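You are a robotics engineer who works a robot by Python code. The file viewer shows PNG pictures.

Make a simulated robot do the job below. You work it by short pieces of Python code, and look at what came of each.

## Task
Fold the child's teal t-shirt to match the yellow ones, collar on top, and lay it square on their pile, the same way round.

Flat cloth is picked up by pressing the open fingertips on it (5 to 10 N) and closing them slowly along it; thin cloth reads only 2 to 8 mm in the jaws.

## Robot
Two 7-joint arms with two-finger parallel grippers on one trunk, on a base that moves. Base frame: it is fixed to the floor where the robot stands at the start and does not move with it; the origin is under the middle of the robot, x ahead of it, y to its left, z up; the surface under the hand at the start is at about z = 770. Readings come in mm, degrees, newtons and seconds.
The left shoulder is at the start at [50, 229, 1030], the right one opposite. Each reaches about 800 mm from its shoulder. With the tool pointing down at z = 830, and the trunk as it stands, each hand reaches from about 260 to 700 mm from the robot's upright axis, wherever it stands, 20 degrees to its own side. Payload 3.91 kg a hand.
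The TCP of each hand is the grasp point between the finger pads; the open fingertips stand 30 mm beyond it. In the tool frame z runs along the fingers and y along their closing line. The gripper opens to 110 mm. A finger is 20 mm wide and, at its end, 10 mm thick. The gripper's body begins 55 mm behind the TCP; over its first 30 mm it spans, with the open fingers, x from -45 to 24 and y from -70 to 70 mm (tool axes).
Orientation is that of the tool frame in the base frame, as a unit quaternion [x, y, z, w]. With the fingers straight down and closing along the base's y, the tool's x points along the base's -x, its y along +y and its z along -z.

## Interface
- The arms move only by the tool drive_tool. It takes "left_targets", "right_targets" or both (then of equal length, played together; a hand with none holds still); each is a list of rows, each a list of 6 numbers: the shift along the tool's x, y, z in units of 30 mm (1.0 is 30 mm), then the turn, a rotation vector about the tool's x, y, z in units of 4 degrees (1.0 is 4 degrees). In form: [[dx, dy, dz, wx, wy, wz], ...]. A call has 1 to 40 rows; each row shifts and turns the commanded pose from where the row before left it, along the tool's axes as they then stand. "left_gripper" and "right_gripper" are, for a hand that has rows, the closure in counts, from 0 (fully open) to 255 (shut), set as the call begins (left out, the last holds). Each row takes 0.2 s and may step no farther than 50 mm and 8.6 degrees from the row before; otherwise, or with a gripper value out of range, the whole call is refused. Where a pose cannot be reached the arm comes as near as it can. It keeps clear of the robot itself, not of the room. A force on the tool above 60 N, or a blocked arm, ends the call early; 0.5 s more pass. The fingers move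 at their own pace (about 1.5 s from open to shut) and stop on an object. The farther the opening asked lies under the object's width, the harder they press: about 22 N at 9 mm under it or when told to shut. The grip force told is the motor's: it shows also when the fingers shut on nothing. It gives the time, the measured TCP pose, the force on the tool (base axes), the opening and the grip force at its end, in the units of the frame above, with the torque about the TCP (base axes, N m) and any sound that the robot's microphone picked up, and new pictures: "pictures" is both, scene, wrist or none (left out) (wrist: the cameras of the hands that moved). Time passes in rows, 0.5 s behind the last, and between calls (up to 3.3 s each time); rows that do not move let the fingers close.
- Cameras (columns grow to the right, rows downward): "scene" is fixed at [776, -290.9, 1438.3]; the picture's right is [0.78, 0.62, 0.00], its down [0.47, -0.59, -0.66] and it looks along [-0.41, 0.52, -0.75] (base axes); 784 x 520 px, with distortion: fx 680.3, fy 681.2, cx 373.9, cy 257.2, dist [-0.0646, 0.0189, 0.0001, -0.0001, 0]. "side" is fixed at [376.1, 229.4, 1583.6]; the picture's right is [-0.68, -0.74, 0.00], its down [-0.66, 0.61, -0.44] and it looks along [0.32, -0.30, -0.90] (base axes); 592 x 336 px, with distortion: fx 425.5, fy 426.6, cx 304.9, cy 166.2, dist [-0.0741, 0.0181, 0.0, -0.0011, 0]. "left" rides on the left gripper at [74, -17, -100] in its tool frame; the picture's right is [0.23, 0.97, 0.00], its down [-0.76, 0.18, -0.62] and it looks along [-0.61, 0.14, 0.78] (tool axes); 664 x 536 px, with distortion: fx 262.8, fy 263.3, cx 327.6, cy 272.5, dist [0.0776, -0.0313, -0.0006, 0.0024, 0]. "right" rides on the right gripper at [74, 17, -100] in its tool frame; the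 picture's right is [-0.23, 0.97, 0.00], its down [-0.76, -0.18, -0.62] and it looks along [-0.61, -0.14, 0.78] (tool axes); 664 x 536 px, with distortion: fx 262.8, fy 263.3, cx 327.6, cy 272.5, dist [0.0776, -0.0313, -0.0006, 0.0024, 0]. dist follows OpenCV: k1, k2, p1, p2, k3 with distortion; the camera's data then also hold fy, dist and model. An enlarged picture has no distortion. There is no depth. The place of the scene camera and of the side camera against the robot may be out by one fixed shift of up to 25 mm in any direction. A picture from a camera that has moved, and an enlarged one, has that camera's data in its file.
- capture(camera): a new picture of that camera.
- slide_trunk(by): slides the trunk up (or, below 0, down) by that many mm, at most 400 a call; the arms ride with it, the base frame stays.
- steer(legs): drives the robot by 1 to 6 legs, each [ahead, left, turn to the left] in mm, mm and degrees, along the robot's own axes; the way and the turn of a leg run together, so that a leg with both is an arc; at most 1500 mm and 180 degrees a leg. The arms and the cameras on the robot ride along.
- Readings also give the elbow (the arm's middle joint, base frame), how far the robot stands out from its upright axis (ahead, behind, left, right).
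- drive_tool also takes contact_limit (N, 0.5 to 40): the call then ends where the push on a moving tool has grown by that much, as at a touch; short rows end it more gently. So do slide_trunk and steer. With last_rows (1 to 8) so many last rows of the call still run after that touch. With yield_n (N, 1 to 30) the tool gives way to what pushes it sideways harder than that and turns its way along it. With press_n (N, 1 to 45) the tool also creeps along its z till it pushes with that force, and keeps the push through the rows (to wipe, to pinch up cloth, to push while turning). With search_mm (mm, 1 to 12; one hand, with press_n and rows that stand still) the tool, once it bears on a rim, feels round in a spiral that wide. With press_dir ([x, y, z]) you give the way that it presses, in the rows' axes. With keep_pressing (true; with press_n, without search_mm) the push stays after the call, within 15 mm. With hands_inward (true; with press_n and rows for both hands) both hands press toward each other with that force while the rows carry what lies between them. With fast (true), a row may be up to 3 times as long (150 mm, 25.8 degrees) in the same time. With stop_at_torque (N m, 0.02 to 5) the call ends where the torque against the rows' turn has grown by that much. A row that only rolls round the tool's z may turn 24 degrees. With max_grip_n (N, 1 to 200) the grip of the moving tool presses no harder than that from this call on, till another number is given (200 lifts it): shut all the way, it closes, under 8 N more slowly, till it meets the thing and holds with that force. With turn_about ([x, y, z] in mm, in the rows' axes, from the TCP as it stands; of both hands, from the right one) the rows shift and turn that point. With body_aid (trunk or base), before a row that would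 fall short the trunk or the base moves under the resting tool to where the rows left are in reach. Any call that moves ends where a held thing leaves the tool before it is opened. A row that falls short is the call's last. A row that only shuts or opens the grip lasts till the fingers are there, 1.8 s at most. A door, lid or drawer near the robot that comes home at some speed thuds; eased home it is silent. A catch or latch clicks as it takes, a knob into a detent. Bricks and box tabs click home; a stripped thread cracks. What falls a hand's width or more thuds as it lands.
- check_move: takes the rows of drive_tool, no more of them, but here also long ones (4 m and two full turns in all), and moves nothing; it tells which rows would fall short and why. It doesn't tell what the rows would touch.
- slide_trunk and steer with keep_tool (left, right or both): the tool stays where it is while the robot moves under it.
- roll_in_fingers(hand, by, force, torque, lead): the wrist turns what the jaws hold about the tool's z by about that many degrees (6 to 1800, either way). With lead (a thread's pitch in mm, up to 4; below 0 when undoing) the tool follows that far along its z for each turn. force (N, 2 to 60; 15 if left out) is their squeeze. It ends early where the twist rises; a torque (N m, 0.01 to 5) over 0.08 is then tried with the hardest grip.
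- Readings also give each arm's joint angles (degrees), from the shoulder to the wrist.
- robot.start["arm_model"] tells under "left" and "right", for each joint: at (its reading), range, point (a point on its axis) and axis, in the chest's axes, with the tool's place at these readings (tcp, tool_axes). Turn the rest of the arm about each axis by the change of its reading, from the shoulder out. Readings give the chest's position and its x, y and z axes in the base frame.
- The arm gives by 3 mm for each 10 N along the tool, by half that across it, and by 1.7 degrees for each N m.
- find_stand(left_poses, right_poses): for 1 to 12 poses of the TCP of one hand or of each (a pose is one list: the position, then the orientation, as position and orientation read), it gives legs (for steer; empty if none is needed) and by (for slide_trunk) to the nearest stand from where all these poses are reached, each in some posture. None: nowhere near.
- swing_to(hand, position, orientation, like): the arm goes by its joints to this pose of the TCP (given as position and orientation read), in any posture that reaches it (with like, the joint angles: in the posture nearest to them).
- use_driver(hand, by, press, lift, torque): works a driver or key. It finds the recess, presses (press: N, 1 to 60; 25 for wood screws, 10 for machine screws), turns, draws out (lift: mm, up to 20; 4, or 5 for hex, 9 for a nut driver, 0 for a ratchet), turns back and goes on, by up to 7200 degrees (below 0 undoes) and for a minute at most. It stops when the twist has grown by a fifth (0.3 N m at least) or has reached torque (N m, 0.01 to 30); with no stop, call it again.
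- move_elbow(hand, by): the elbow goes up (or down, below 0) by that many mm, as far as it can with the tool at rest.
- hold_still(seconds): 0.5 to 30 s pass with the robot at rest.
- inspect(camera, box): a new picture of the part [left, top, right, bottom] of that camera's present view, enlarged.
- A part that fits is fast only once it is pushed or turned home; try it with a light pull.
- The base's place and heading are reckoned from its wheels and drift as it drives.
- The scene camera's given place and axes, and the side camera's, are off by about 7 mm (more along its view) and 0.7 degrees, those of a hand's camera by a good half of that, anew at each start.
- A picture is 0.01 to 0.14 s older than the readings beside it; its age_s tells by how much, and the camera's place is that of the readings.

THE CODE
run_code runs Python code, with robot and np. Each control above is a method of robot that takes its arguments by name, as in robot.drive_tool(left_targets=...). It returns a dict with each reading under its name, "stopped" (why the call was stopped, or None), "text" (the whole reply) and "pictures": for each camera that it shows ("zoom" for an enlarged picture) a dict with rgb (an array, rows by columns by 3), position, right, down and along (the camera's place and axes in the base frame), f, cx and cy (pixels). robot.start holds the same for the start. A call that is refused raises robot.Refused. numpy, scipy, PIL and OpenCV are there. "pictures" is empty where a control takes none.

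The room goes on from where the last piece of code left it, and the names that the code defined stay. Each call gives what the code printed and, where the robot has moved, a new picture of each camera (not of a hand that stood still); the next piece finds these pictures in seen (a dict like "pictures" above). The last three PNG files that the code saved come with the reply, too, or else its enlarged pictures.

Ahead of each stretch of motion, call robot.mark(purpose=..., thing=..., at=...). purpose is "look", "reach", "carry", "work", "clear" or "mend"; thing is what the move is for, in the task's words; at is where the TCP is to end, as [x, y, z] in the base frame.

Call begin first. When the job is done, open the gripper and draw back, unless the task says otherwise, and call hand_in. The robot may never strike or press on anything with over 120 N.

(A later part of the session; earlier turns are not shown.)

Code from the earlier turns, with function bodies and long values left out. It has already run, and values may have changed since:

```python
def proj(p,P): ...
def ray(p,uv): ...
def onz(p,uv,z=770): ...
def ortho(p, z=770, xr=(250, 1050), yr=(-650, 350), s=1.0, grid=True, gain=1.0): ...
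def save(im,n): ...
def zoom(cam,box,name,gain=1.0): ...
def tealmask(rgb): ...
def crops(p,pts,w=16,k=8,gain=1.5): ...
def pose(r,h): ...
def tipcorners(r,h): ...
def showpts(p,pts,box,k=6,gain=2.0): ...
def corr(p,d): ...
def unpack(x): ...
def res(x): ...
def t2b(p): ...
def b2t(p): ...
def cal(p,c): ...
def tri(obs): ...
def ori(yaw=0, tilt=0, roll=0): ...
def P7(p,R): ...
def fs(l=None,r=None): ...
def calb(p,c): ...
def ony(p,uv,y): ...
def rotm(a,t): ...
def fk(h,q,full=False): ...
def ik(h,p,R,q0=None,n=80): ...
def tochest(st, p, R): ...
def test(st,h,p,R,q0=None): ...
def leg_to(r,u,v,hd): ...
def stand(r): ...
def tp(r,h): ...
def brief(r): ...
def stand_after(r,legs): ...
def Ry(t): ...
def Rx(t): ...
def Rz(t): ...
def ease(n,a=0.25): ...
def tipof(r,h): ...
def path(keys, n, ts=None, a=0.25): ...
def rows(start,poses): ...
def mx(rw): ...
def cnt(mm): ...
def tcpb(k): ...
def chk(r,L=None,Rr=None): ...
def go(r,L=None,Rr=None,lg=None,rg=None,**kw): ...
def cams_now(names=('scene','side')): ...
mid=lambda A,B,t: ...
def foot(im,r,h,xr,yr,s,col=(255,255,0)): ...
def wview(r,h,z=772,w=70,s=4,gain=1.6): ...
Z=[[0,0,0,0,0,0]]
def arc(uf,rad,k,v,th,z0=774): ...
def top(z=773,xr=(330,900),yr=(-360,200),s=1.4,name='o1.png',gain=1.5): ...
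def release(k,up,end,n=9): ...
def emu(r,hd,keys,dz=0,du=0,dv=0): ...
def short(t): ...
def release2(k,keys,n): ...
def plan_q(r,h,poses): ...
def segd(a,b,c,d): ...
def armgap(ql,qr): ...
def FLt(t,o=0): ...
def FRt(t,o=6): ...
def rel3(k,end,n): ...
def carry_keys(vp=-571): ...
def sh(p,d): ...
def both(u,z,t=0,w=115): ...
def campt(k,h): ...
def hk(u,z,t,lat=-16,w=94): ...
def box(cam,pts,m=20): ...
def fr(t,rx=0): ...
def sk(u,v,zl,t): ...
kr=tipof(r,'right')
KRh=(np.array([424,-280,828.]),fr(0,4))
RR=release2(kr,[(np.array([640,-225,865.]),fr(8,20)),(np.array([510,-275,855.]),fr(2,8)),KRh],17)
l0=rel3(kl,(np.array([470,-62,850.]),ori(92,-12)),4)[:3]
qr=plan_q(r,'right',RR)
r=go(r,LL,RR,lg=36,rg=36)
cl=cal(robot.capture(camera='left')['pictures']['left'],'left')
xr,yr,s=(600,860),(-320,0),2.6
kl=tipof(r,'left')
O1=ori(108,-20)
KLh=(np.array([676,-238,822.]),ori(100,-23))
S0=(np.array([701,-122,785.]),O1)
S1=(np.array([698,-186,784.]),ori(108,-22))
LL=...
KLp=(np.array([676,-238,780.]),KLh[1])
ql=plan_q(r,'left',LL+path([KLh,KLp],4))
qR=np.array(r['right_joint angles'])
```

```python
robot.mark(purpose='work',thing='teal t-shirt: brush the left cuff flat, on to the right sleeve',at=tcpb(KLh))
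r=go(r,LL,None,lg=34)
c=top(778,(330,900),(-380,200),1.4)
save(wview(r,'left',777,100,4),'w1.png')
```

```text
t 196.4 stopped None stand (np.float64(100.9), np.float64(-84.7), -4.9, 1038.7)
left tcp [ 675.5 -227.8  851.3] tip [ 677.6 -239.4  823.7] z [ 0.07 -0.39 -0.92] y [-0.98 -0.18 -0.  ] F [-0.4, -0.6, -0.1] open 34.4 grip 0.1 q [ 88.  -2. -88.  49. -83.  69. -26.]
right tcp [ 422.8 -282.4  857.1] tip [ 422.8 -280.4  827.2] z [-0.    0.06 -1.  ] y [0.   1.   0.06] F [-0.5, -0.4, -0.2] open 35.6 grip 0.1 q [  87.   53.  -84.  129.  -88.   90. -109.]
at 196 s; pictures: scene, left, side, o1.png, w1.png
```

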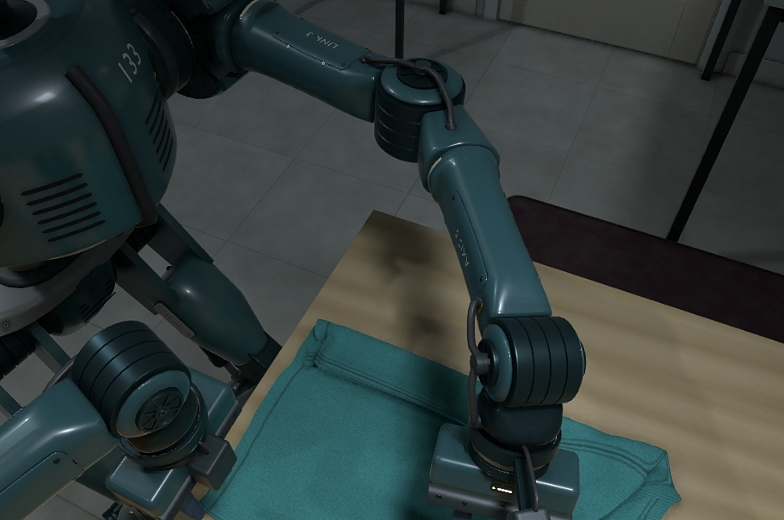

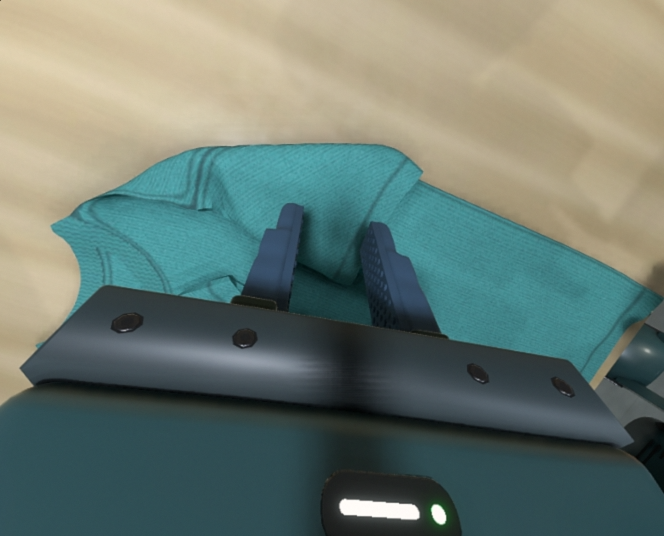

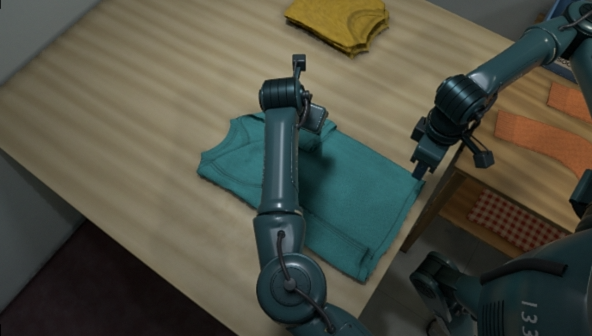

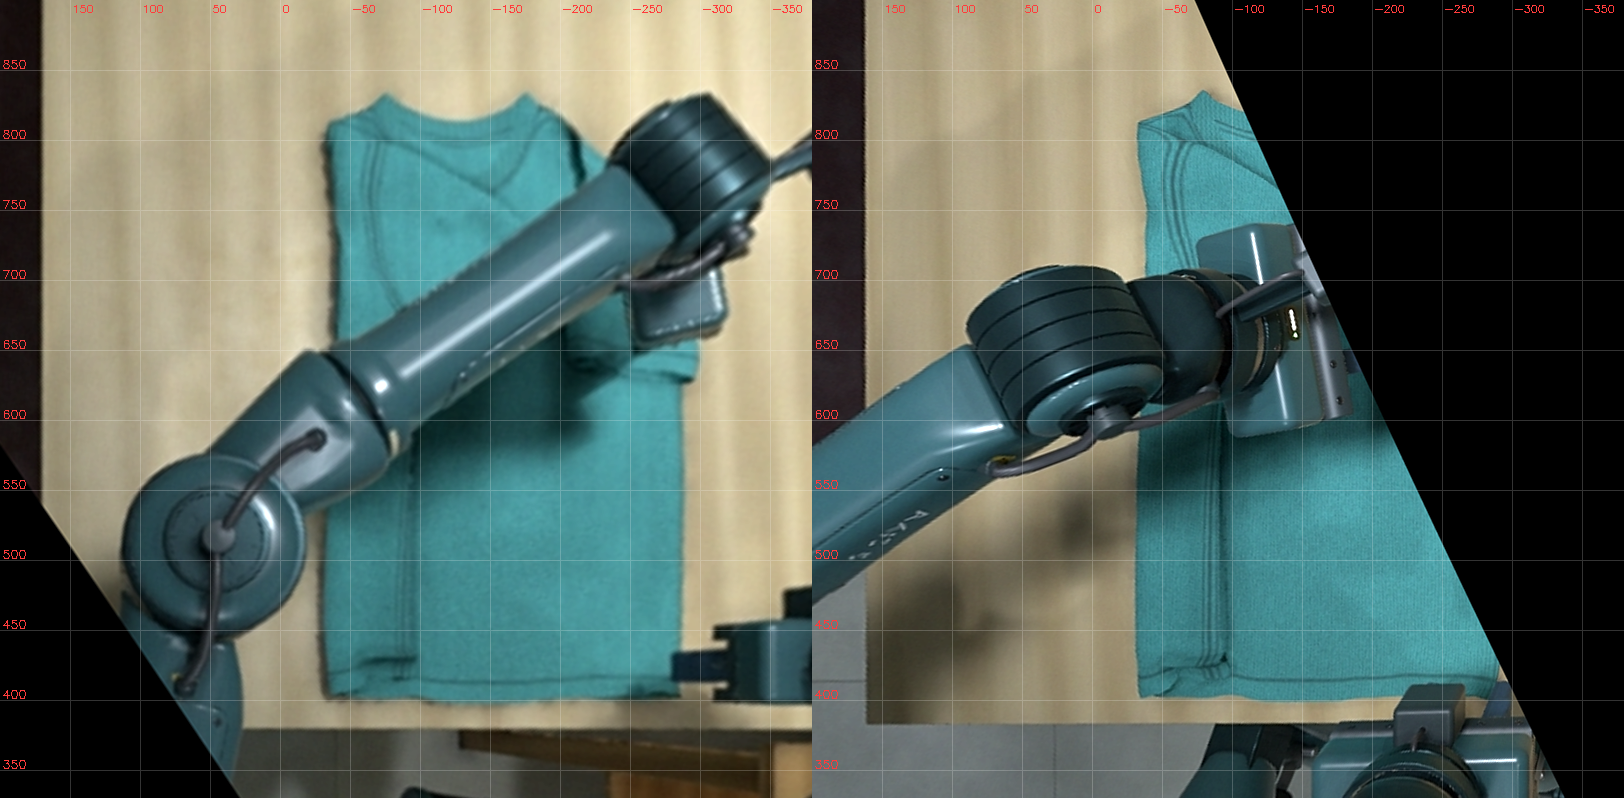

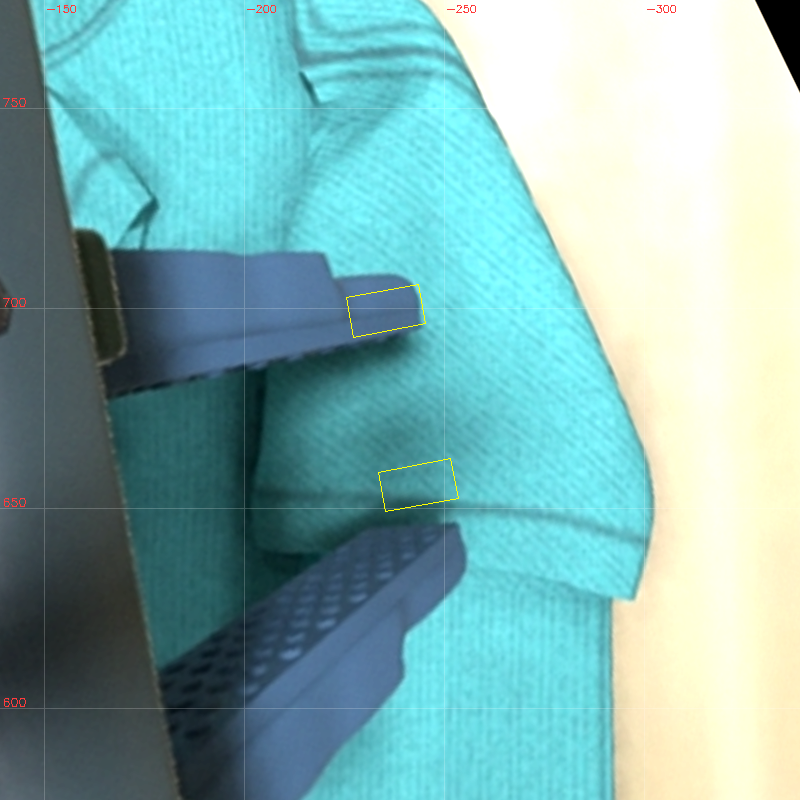

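```python
kl=tipof(r,'left'); kr=tipof(r,'right')
KLp=(np.array([669,-238,784.]),ori(98,-21)); KRp=(np.array([423,-280,778.]),fr(0,0))
LL=path([kl,KLp],6); RR=path([kr,KRp],6)
print(short(chk(r,LL,RR)))
robot.mark(purpose='reach',thing='teal t-shirt: right sleeve and right hem corner',at=tcpb(KLp))
r=go(r,LL,RR,lg=32,rg=34)
r=robot.drive_tool(left_targets=Z*5,right_targets=Z*5,press_n=7); brief(r)
im0=np.hstack([wview(r,'left',777,60,5),wview(r,'right',773,60,5)])
r=robot.drive_tool(left_targets=Z*6,right_targets=Z*6,left_gripper=255,right_gripper=255,press_n=7,max_grip_n=22); brief(r)
save(np.vstack([im0,np.hstack([wview(r,'left',777,60,5),wview(r,'right',773,60,5)])]),'w1.png')
c=top(778,(330,900),(-380,200),1.4)
```

```text
every row is in reach
t 198.0 stopped None stand (np.float64(100.9), np.float64(-84.7), -4.9, 1038.7)
left tcp [ 667. -226.  812.] tip [ 668.4 -236.9  784.1] z [ 0.05 -0.36 -0.93] y [-0.99 -0.14  0.01] F [0.6, -0.1, 0.1] open 31.3 grip 0.0 q [ 84.  -3. -90.  48. -84.  68. -29.]
right tcp [ 424.8 -280.   807.9] tip [ 424.9 -279.9  777.9] z [ 0.  0. -1.] y [-0.  1.  0.] F [0.1, -0.4, 0.0] open 33.7 grip 0.0 q [  82.   50.  -89.  129.  -98.   89. -107.]
t 199.3 stopped None stand (np.float64(100.9), np.float64(-84.7), -4.9, 1038.3)
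left tcp [ 667.1 -229.9  806.1] tip [ 668.5 -240.7  778.2] z [ 0.05 -0.36 -0.93] y [-0.99 -0.14  0.  ] F [-1.3, 1.1, 6.0] open 31.3 grip 0.1 q [ 84.  -4. -90.  46. -84.  67. -30.]
right tcp [ 423.4 -279.8  802.1] tip [ 423.6 -279.6  772.1] z [ 0.    0.01 -1.  ] y [-0.    1.    0.01] F [-0.6, -2.3, 8.2] open 33.5 grip 0.0 q [  81.   50.  -90.  128.  -99.   88. -107.]
t 205.5 stopped None stand (np.float64(100.9), np.float64(-84.7), -4.9, 1038.2)
left tcp [ 666.4 -230.6  804.6] tip [ 668.  -241.4  776.6] z [ 0.05 -0.36 -0.93] y [-0.99 -0.14 -0.  ] F [-0.3, 1.2, 7.3] open 5.2 grip 4.7 q [ 84.  -4. -90.  46. -84.  67. -29.]
right tcp [ 423.7 -279.7  802.2] tip [ 423.9 -279.5  772.2] z [ 0.01  0.01 -1.  ] y [-0.    1.    0.01] F [0.5, 1.8, 6.4] open 2.6 grip 22.1 q [  81.   50.  -90.  128.  -99.   88. -107.]
at 206 s; pictures: scene, right, left, side, w1.png, o1.png
```

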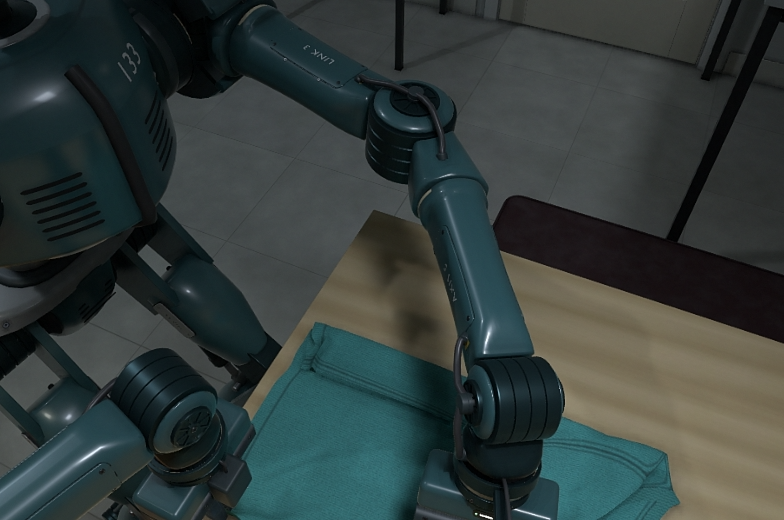

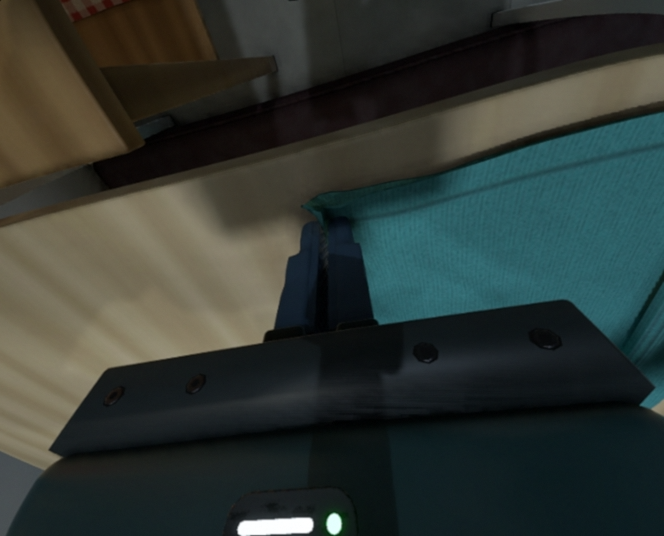

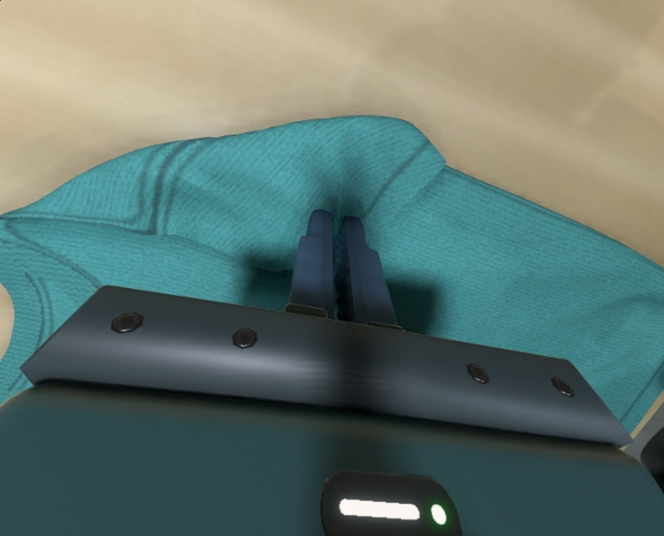

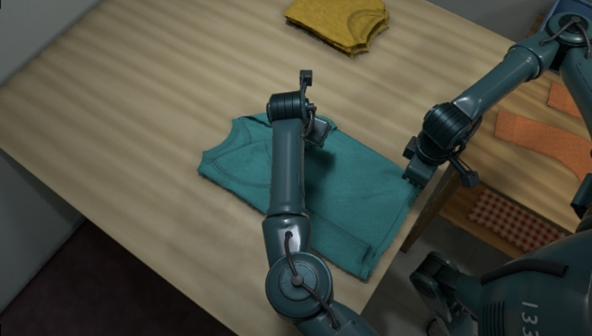

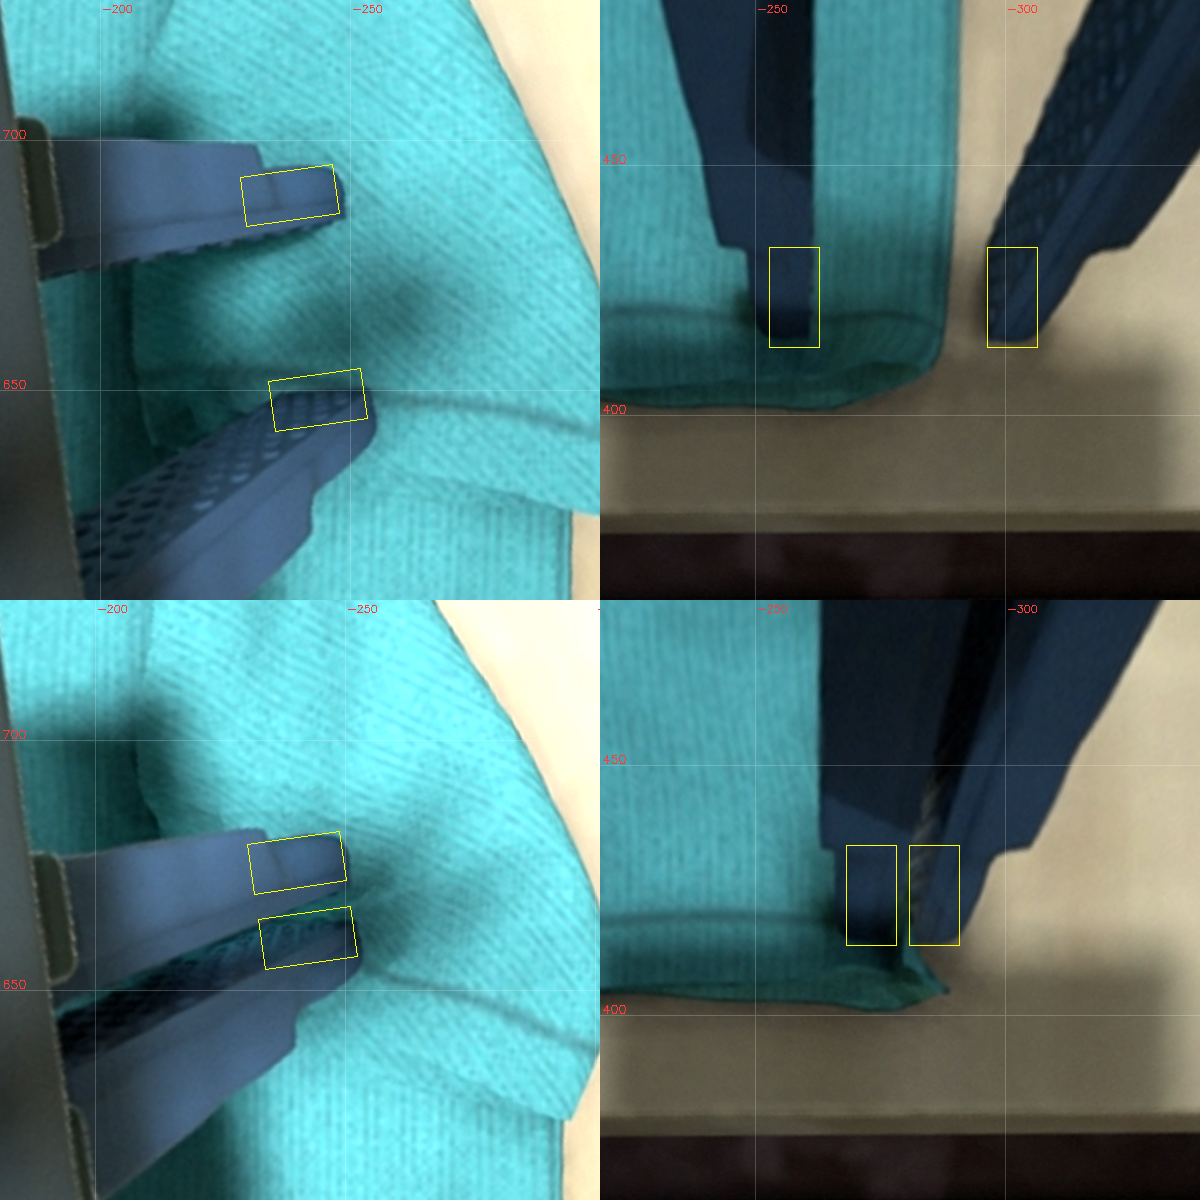

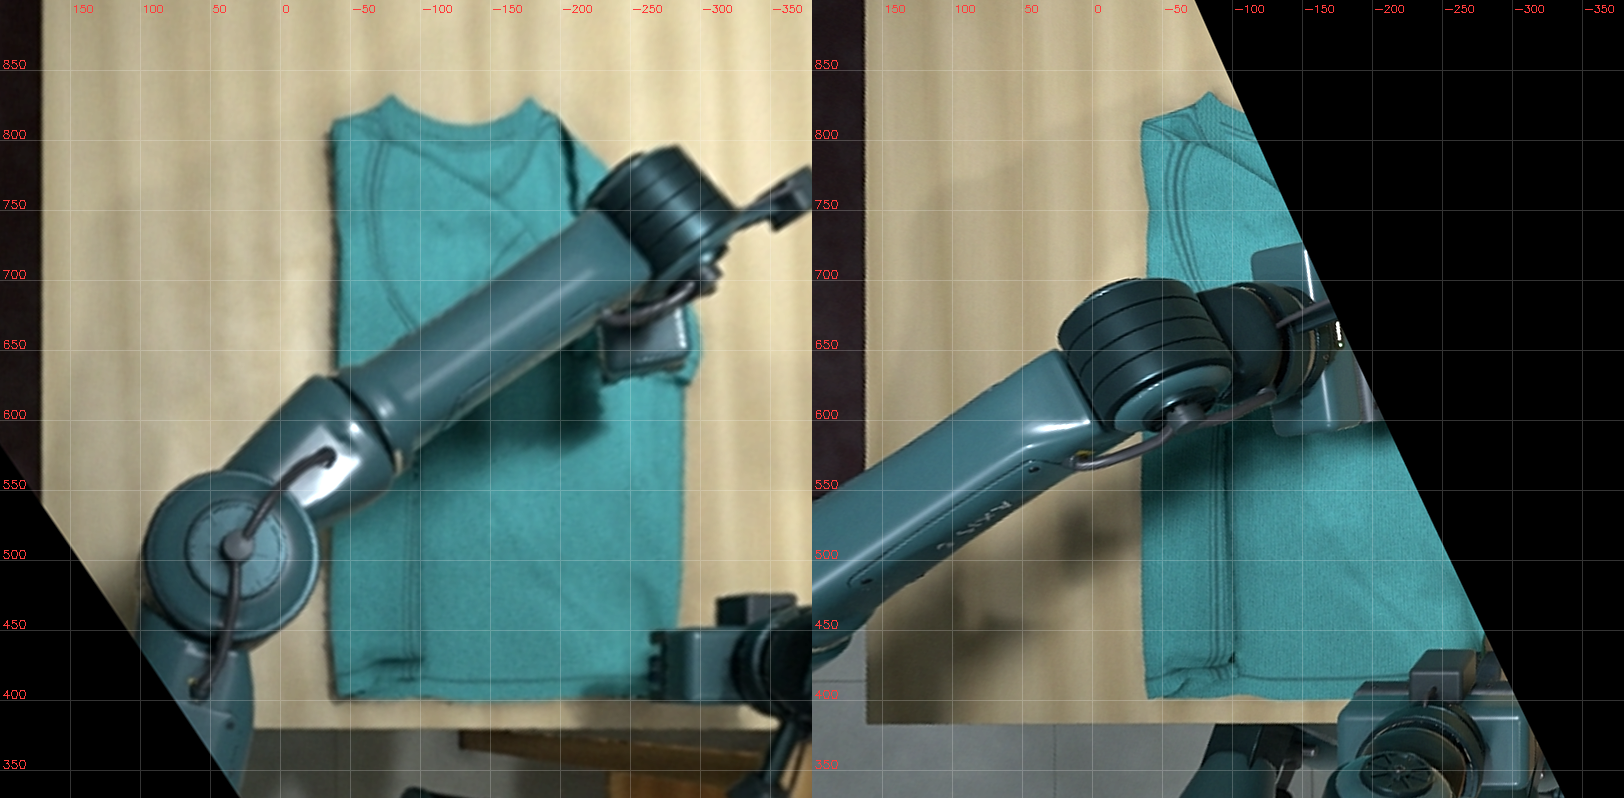

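```python
kl=tipof(r,'left'); kr=tipof(r,'right')
Lend=(np.array([727,-128,791.]),Ry(13)@Rx(-8)@ori(55)); Lap=(np.array([706,-222,862.]),Ry(10)@Rx(-17)@ori(78))
for tl in (-36,-30,-24):
    Rend=(np.array([424,-177,785.]),fr(0,tl)); Rap=(np.array([424,-226,819.]),fr(0,tl*.45))
    LL=path([kl,(np.array([676,-248,812.]),mid(kl[1],Lap[1],.3)),Lap],11)
    RR=path([kr,(np.array([424,-266,802.]),mid(kr[1],Rap[1],.3)),Rap],11)
    LL2=path([Lap,(np.array([720,-168,846.]),mid(Lap[1],Lend[1],.5)),(np.array([726,-136,812.]),mid(Lap[1],Lend[1],.85)),Lend],12)
    RR2=path([Rap,(np.array([424,-192,807.]),mid(Rap[1],Rend[1],.6)),Rend],12)
    ql=plan_q(r,'left',LL+LL2); qr=plan_q(r,'right',RR+RR2); print(tl,[armgap(a[0],b[0]) for a,b in zip(ql,qr)][::2],np.round(qr[-1][0]),np.round(ql[-1][0]))
    print(short(robot.check_move(left_targets=rows(kl,LL+LL2),right_targets=rows(kr,RR+RR2))['text']))
```

```text
-36 [248, 244, 229, 211, 197, 193, 192, 188, 183, 178, 172, 169] [  88.    3. -102.  105.  -91.  114.  -82.] [ 89.   6. -96.  54. -93.  70. -72.]
every row is in reach
-30 [248, 245, 231, 215, 203, 199, 198, 195, 191, 187, 180, 177] [ 87.   7. -99. 108. -92. 112. -83.] [ 89.   6. -96.  54. -93.  70. -72.]
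every row is in reach
-24 [248, 246, 233, 219, 208, 205, 205, 204, 201, 197, 191, 188] [ 87.  12. -97. 112. -93. 108. -84.] [ 89.   6. -96.  54. -93.  70. -72.]
every row is in reach
at 206 s; pictures: scene, side
```

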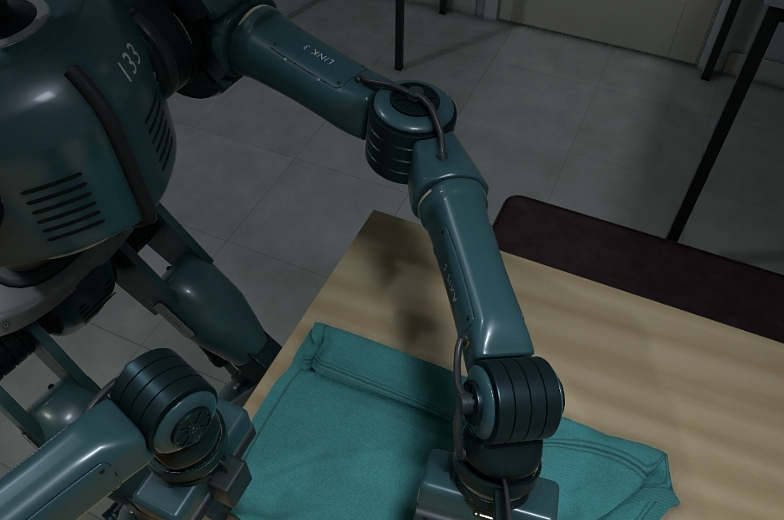

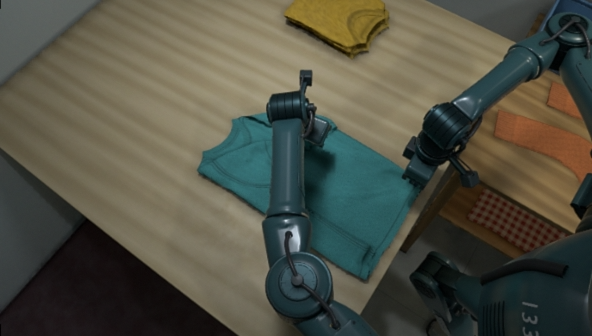

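```python
tl=-28
Rend=(np.array([424,-177,785.]),fr(0,tl)); Rap=(np.array([424,-228,821.]),fr(0,tl*.45)); Lap=(np.array([704,-224,864.]),Lap[1])
LL=path([kl,(np.array([676,-248,812.]),mid(kl[1],Lap[1],.3)),Lap],11)
RR=path([kr,(np.array([424,-266,804.]),mid(kr[1],Rap[1],.3)),Rap],11)
robot.mark(purpose='work',thing='teal t-shirt: fold the right side in',at=tcpb(Lend))
r=go(r,LL,RR)
zoom('side',[200,70,440,260],'z2.png',1.6)
```

```text
t 208.3 stopped None stand (np.float64(100.9), np.float64(-84.7), -4.9, 1036.1)
left tcp [ 700.7 -216.7  888.9] tip [ 705.5 -225.4  860.6] z [ 0.16 -0.29 -0.94] y [-0.95  0.2  -0.22] F [0.2, 0.0, -0.2] open 4.0 grip 2.1 q [ 93.  -5. -90.  41. -84.  74. -52.]
right tcp [ 423.9 -222.1  847.4] tip [ 423.7 -228.7  818.1] z [-0.01 -0.22 -0.98] y [-0.    0.98 -0.22] F [1.4, -0.4, 0.7] open 2.7 grip 21.5 q [ 92.  29. -93. 122. -90. 100. -92.]
at 208 s; pictures: scene, right, left, side, z2.png
```

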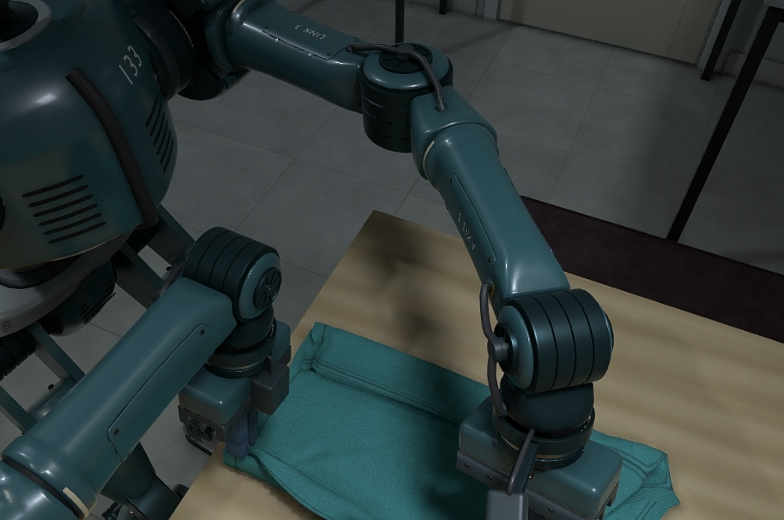

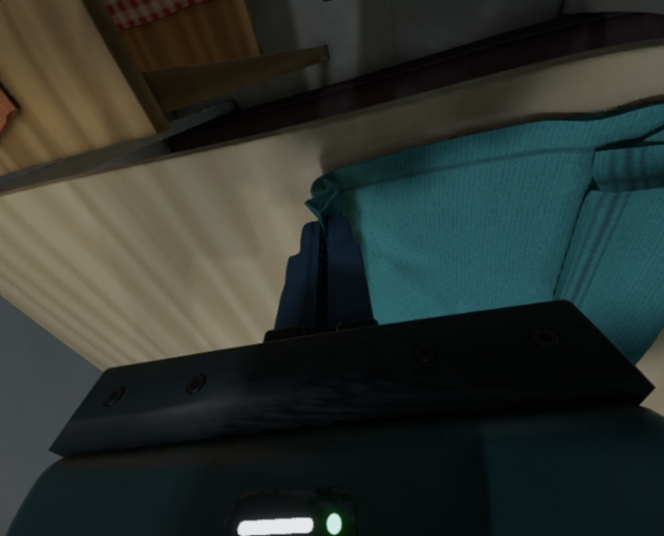

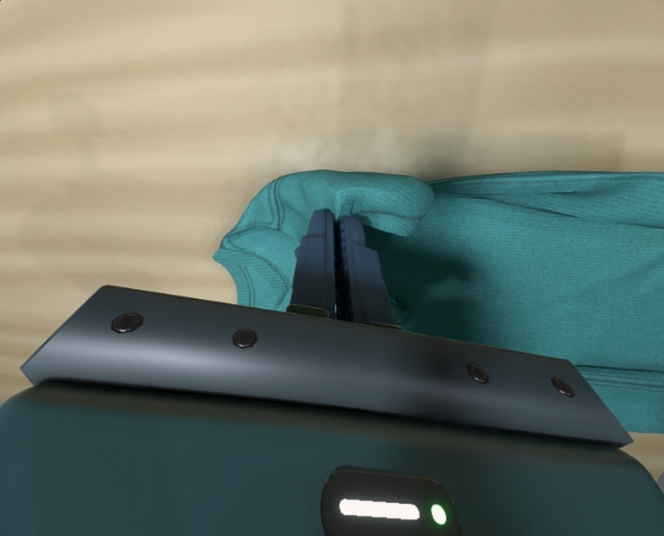

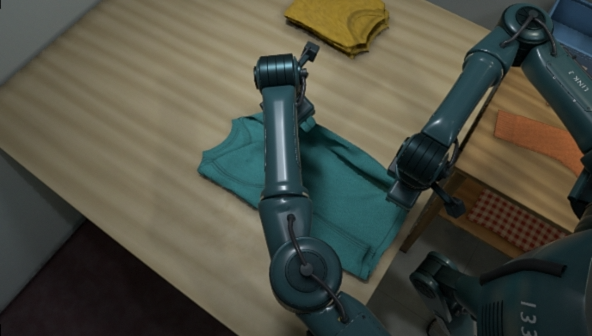

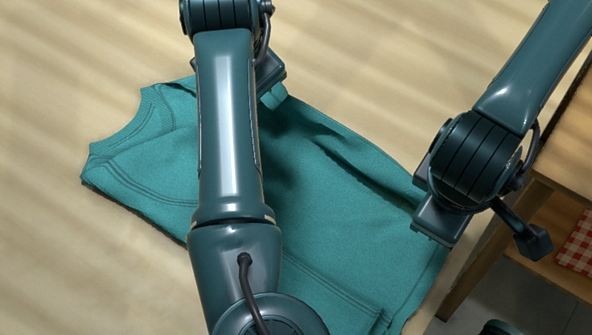

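```python
zoom('left',[200,120,664,330],'z1.png',1.6)
zoom('scene',[190,380,480,520],'z2.png',1.9)
```

```text
at 208 s; pictures: z1.png, z2.png
```

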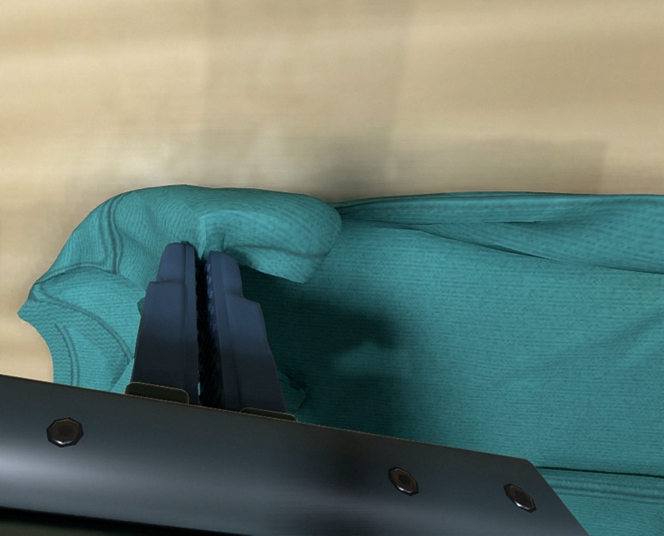

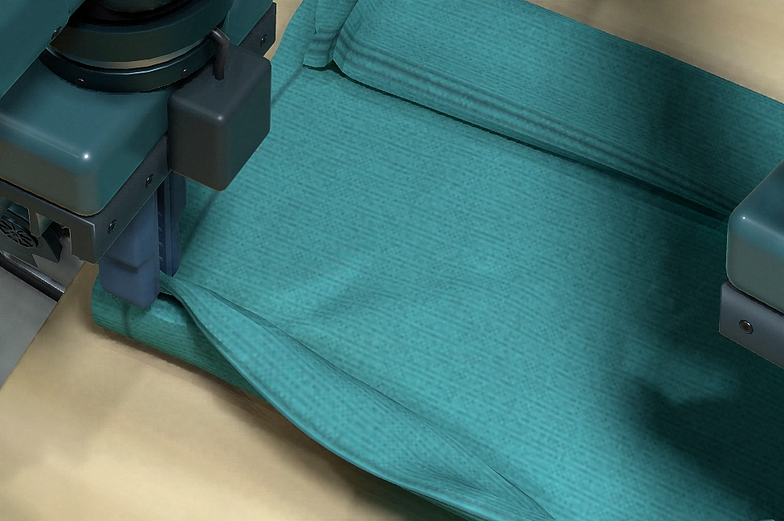

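```python
kl=tipof(r,'left'); kr=tipof(r,'right')
Lend=(np.array([730,-129,792.]),Ry(14)@Rx(-8)@ori(55)); Rend=(np.array([422,-178,786.]),fr(0,-28))
L1=(np.array([733,-208,876.]),Ry(16)@Rx(-14)@ori(66)); R1=(np.array([420,-226,822.]),fr(0,-14))
LL2=path([kl,L1,(np.array([735,-160,852.]),mid(L1[1],Lend[1],.5)),(np.array([732,-135,815.]),mid(L1[1],Lend[1],.85)),Lend],17,ts=[0,.28,.6,.84,1],a=.2)
RR2=path([kr,R1,(np.array([420,-202,814.]),mid(R1[1],Rend[1],.45)),(np.array([421,-184,799.]),mid(R1[1],Rend[1],.85)),Rend],17,ts=[0,.28,.6,.84,1],a=.2)
print(short(chk(r,LL2,RR2)),mx(rows(kl,LL2)))
r=go(r,LL2,RR2)
c=top(778,(330,900),(-380,200),1.4)
```

```text
every row is in reach (np.float64(14.6), np.float64(4.0))
t 212.3 stopped None stand (np.float64(100.9), np.float64(-84.7), -4.9, 1037.8)
left tcp [ 723.1 -125.2  819.5] tip [ 730.4 -129.5  790.7] z [ 0.24 -0.14 -0.96] y [-0.77  0.57 -0.28] F [-0.4, 0.6, 0.1] open 4.0 grip 2.0 q [ 90.   7. -97.  54. -93.  69. -72.]
right tcp [ 422.2 -163.7  812.5] tip [ 422.2 -177.7  786. ] z [ 0.   -0.47 -0.88] y [-0.    0.88 -0.47] F [-0.6, 0.0, 0.4] open 2.7 grip 21.7 q [  99.    6. -108.  109.  -84.   98.  -84.]
at 212 s; pictures: scene, right, left, side, o1.png
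```

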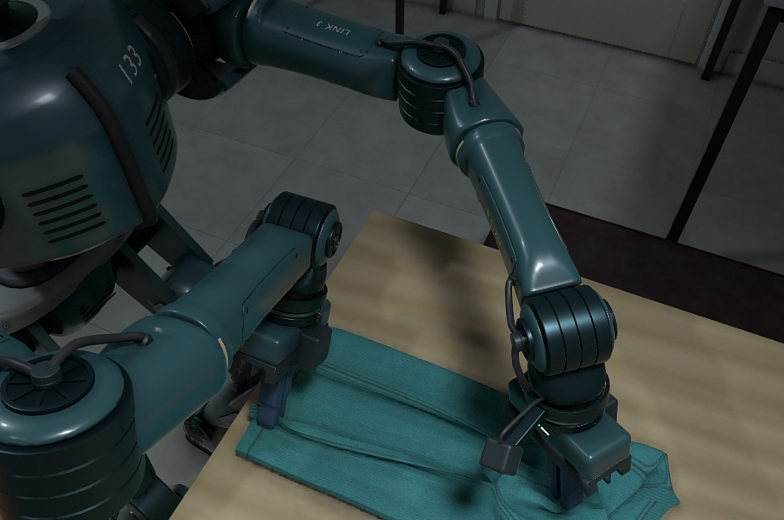

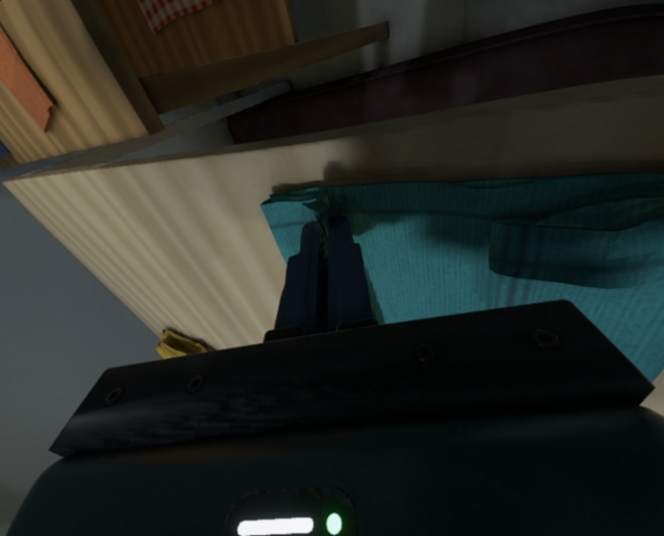

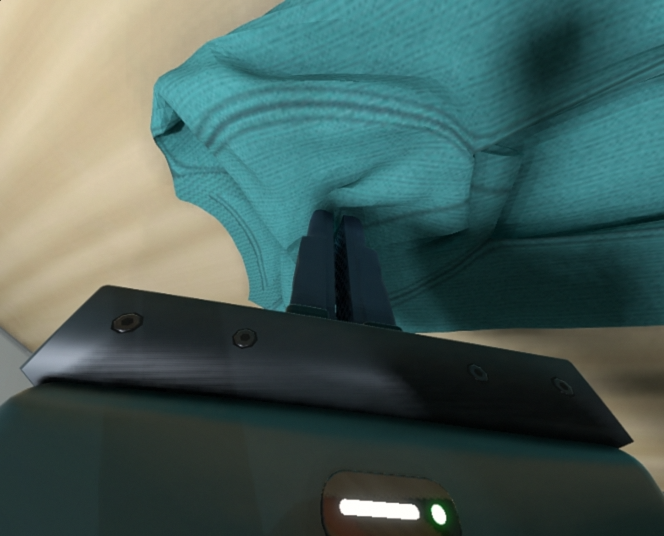

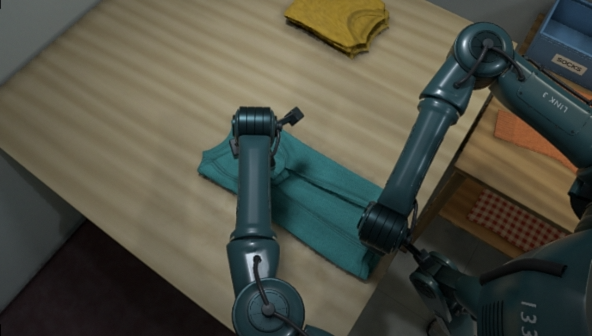

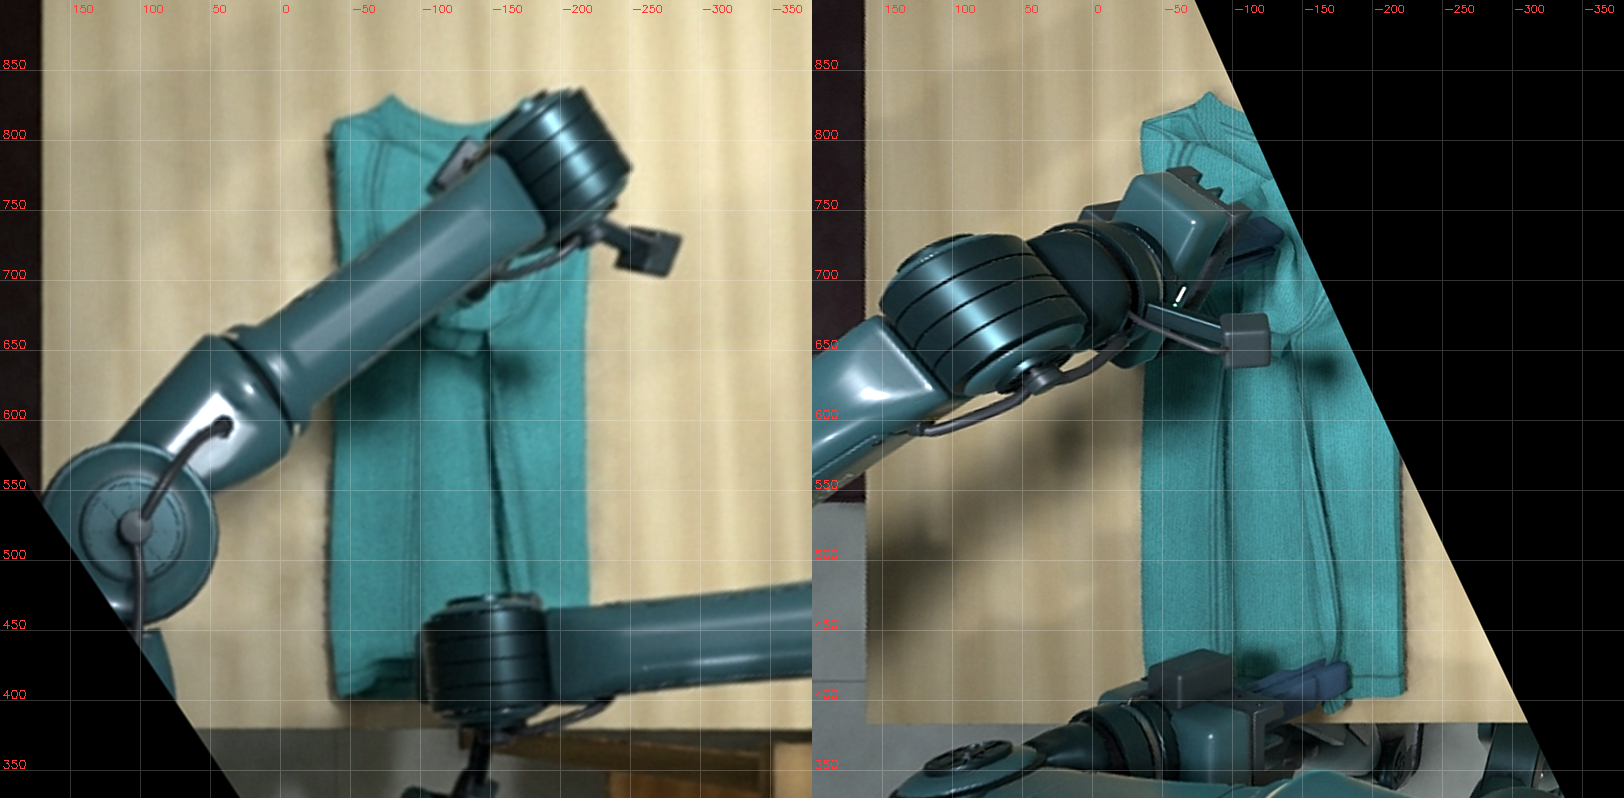

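```python
cl=cal(robot.capture(camera='left')['pictures']['left'],'left')
xr,yr,s=(600,870),(-290,0),2.8
save(foot(ortho(cl,781,xr,yr,s,gain=1.6),r,'left',xr,yr,s),'w1.png')
zoom('scene',[200,330,520,520],'z2.png',1.9)
```

```text
at 212 s; pictures: w1.png, z2.png
```

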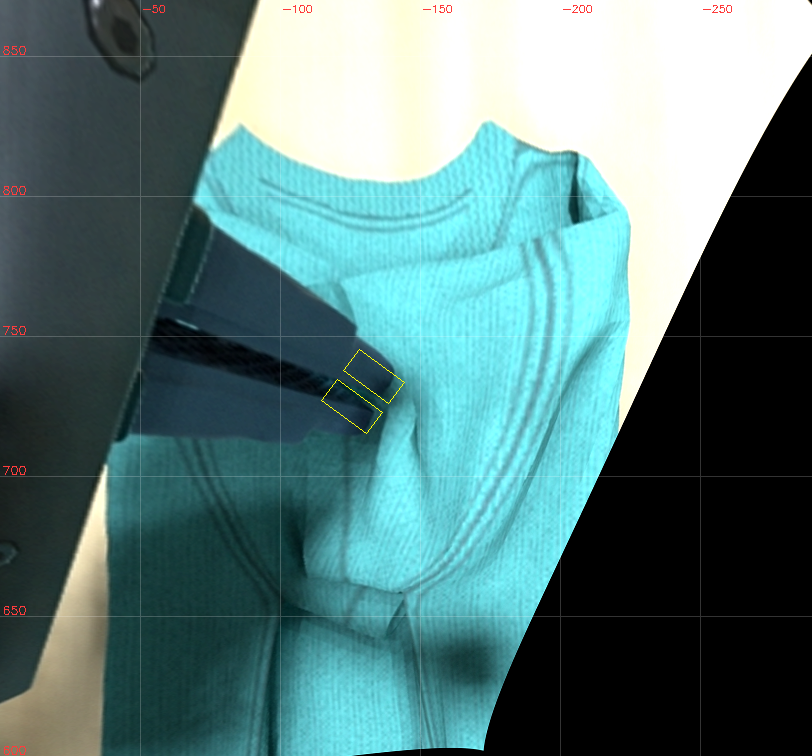

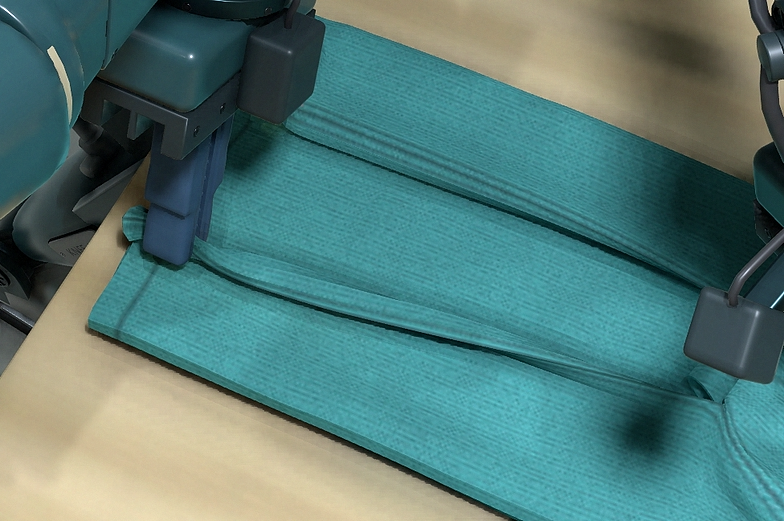

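```python
kl=tipof(r,'left'); kr=tipof(r,'right')
KRh=(np.array([470,-215,835.]),ori(-75,-8)); KLh=(np.array([742,-85,845.]),ori(108,-22))
RR=release2(kr,[(np.array([440,-195,845.]),mid(kr[1],KRh[1],.55)),KRh],14)
LL=release2(kl,[KLh],14)
print(len(LL),len(RR),mx(rows(kl,LL)),mx(rows(kr,RR)),short(chk(r,LL,RR)))
ql=plan_q(r,'left',LL); qr=plan_q(r,'right',RR); print([armgap(a[0],b[0]) for a,b in zip(ql,qr)])
print([round(float(np.linalg.norm(campt(a,'left')-campt(b,'right')))) for a,b in zip(LL,RR)]); print(np.round(qr[-1][0]),np.round(ql[-1][0]))
```

```text
17 17 (np.float64(10.6), np.float64(7.8)) (np.float64(14.9), np.float64(11.0)) every row is in reach
[182, 181, 181, 180, 178, 176, 174, 176, 182, 198, 220, 246, 274, 298, 302, 304, 304]
[342, 346, 346, 346, 347, 348, 350, 351, 343, 335, 325, 316, 308, 303, 302, 302, 302]
[ 101.   40. -100.  117.  -79.   77.  -35.] [ 90.  16. -88.  52. -79.  73. -32.]
at 212 s; pictures: scene, side
```

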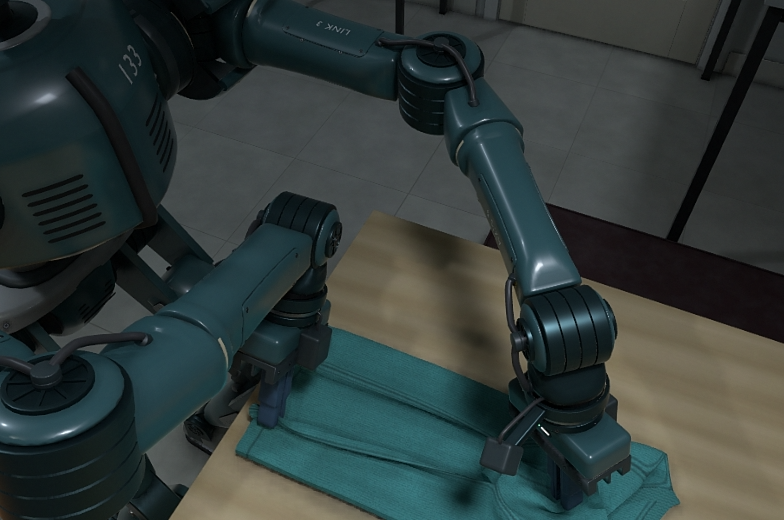

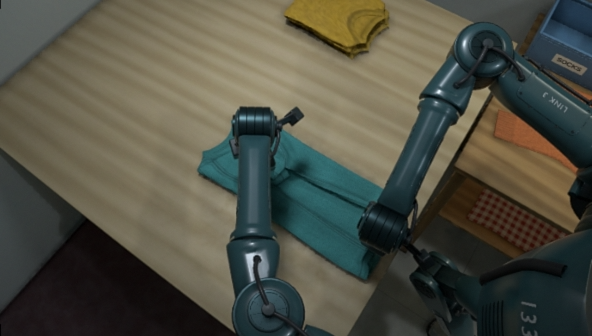

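```python
KRh=(np.array([470,-215,835.]),ori(-68,-8))
RR=release2(kr,[(np.array([440,-195,845.]),mid(kr[1],KRh[1],.55)),KRh],18)
LL=release2(kl,[KLh],18)
print(mx(rows(kl,LL)),mx(rows(kr,RR)))
robot.mark(purpose='clear',thing='teal t-shirt: let go of the right side',at=tcpb(KLh))
r=go(r,LL,RR,lg=36,rg=36)
c=top(778,(330,900),(-380,200),1.4)
cl=cal(robot.capture(camera='left')['pictures']['left'],'left'); cr=cal(robot.capture(camera='right')['pictures']['right'],'right')
xr,yr,s=(370,870),(-290,0),1.9
save(np.hstack([foot(ortho(x,779,xr,yr,s,gain=1.6),r,h,xr,yr,s) for x,h in((cl,'left'),(cr,'right'))]),'w1.png')
```

```text
(np.float64(8.4), np.float64(6.1)) (np.float64(11.8), np.float64(7.9))
t 217.0 stopped None stand (np.float64(100.9), np.float64(-84.7), -4.9, 1038.3)
left tcp [739.2 -73.7 873.9] tip [742.7 -84.2 846. ] z [ 0.12 -0.35 -0.93] y [-0.95 -0.31 -0.  ] F [0.2, -0.6, 1.0] open 36.2 grip 0.0 q [ 90.  16. -88.  52. -80.  73. -32.]
right tcp [ 471.8 -218.6  864.4] tip [ 470.4 -214.8  834.7] z [-0.05  0.13 -0.99] y [0.93 0.37 0.  ] F [0.7, 0.3, -0.2] open 35.6 grip 0.0 q [100.  39. -98. 115. -79.  79. -42.]
at 217 s; pictures: scene, right, left, side, o1.png, w1.png
```

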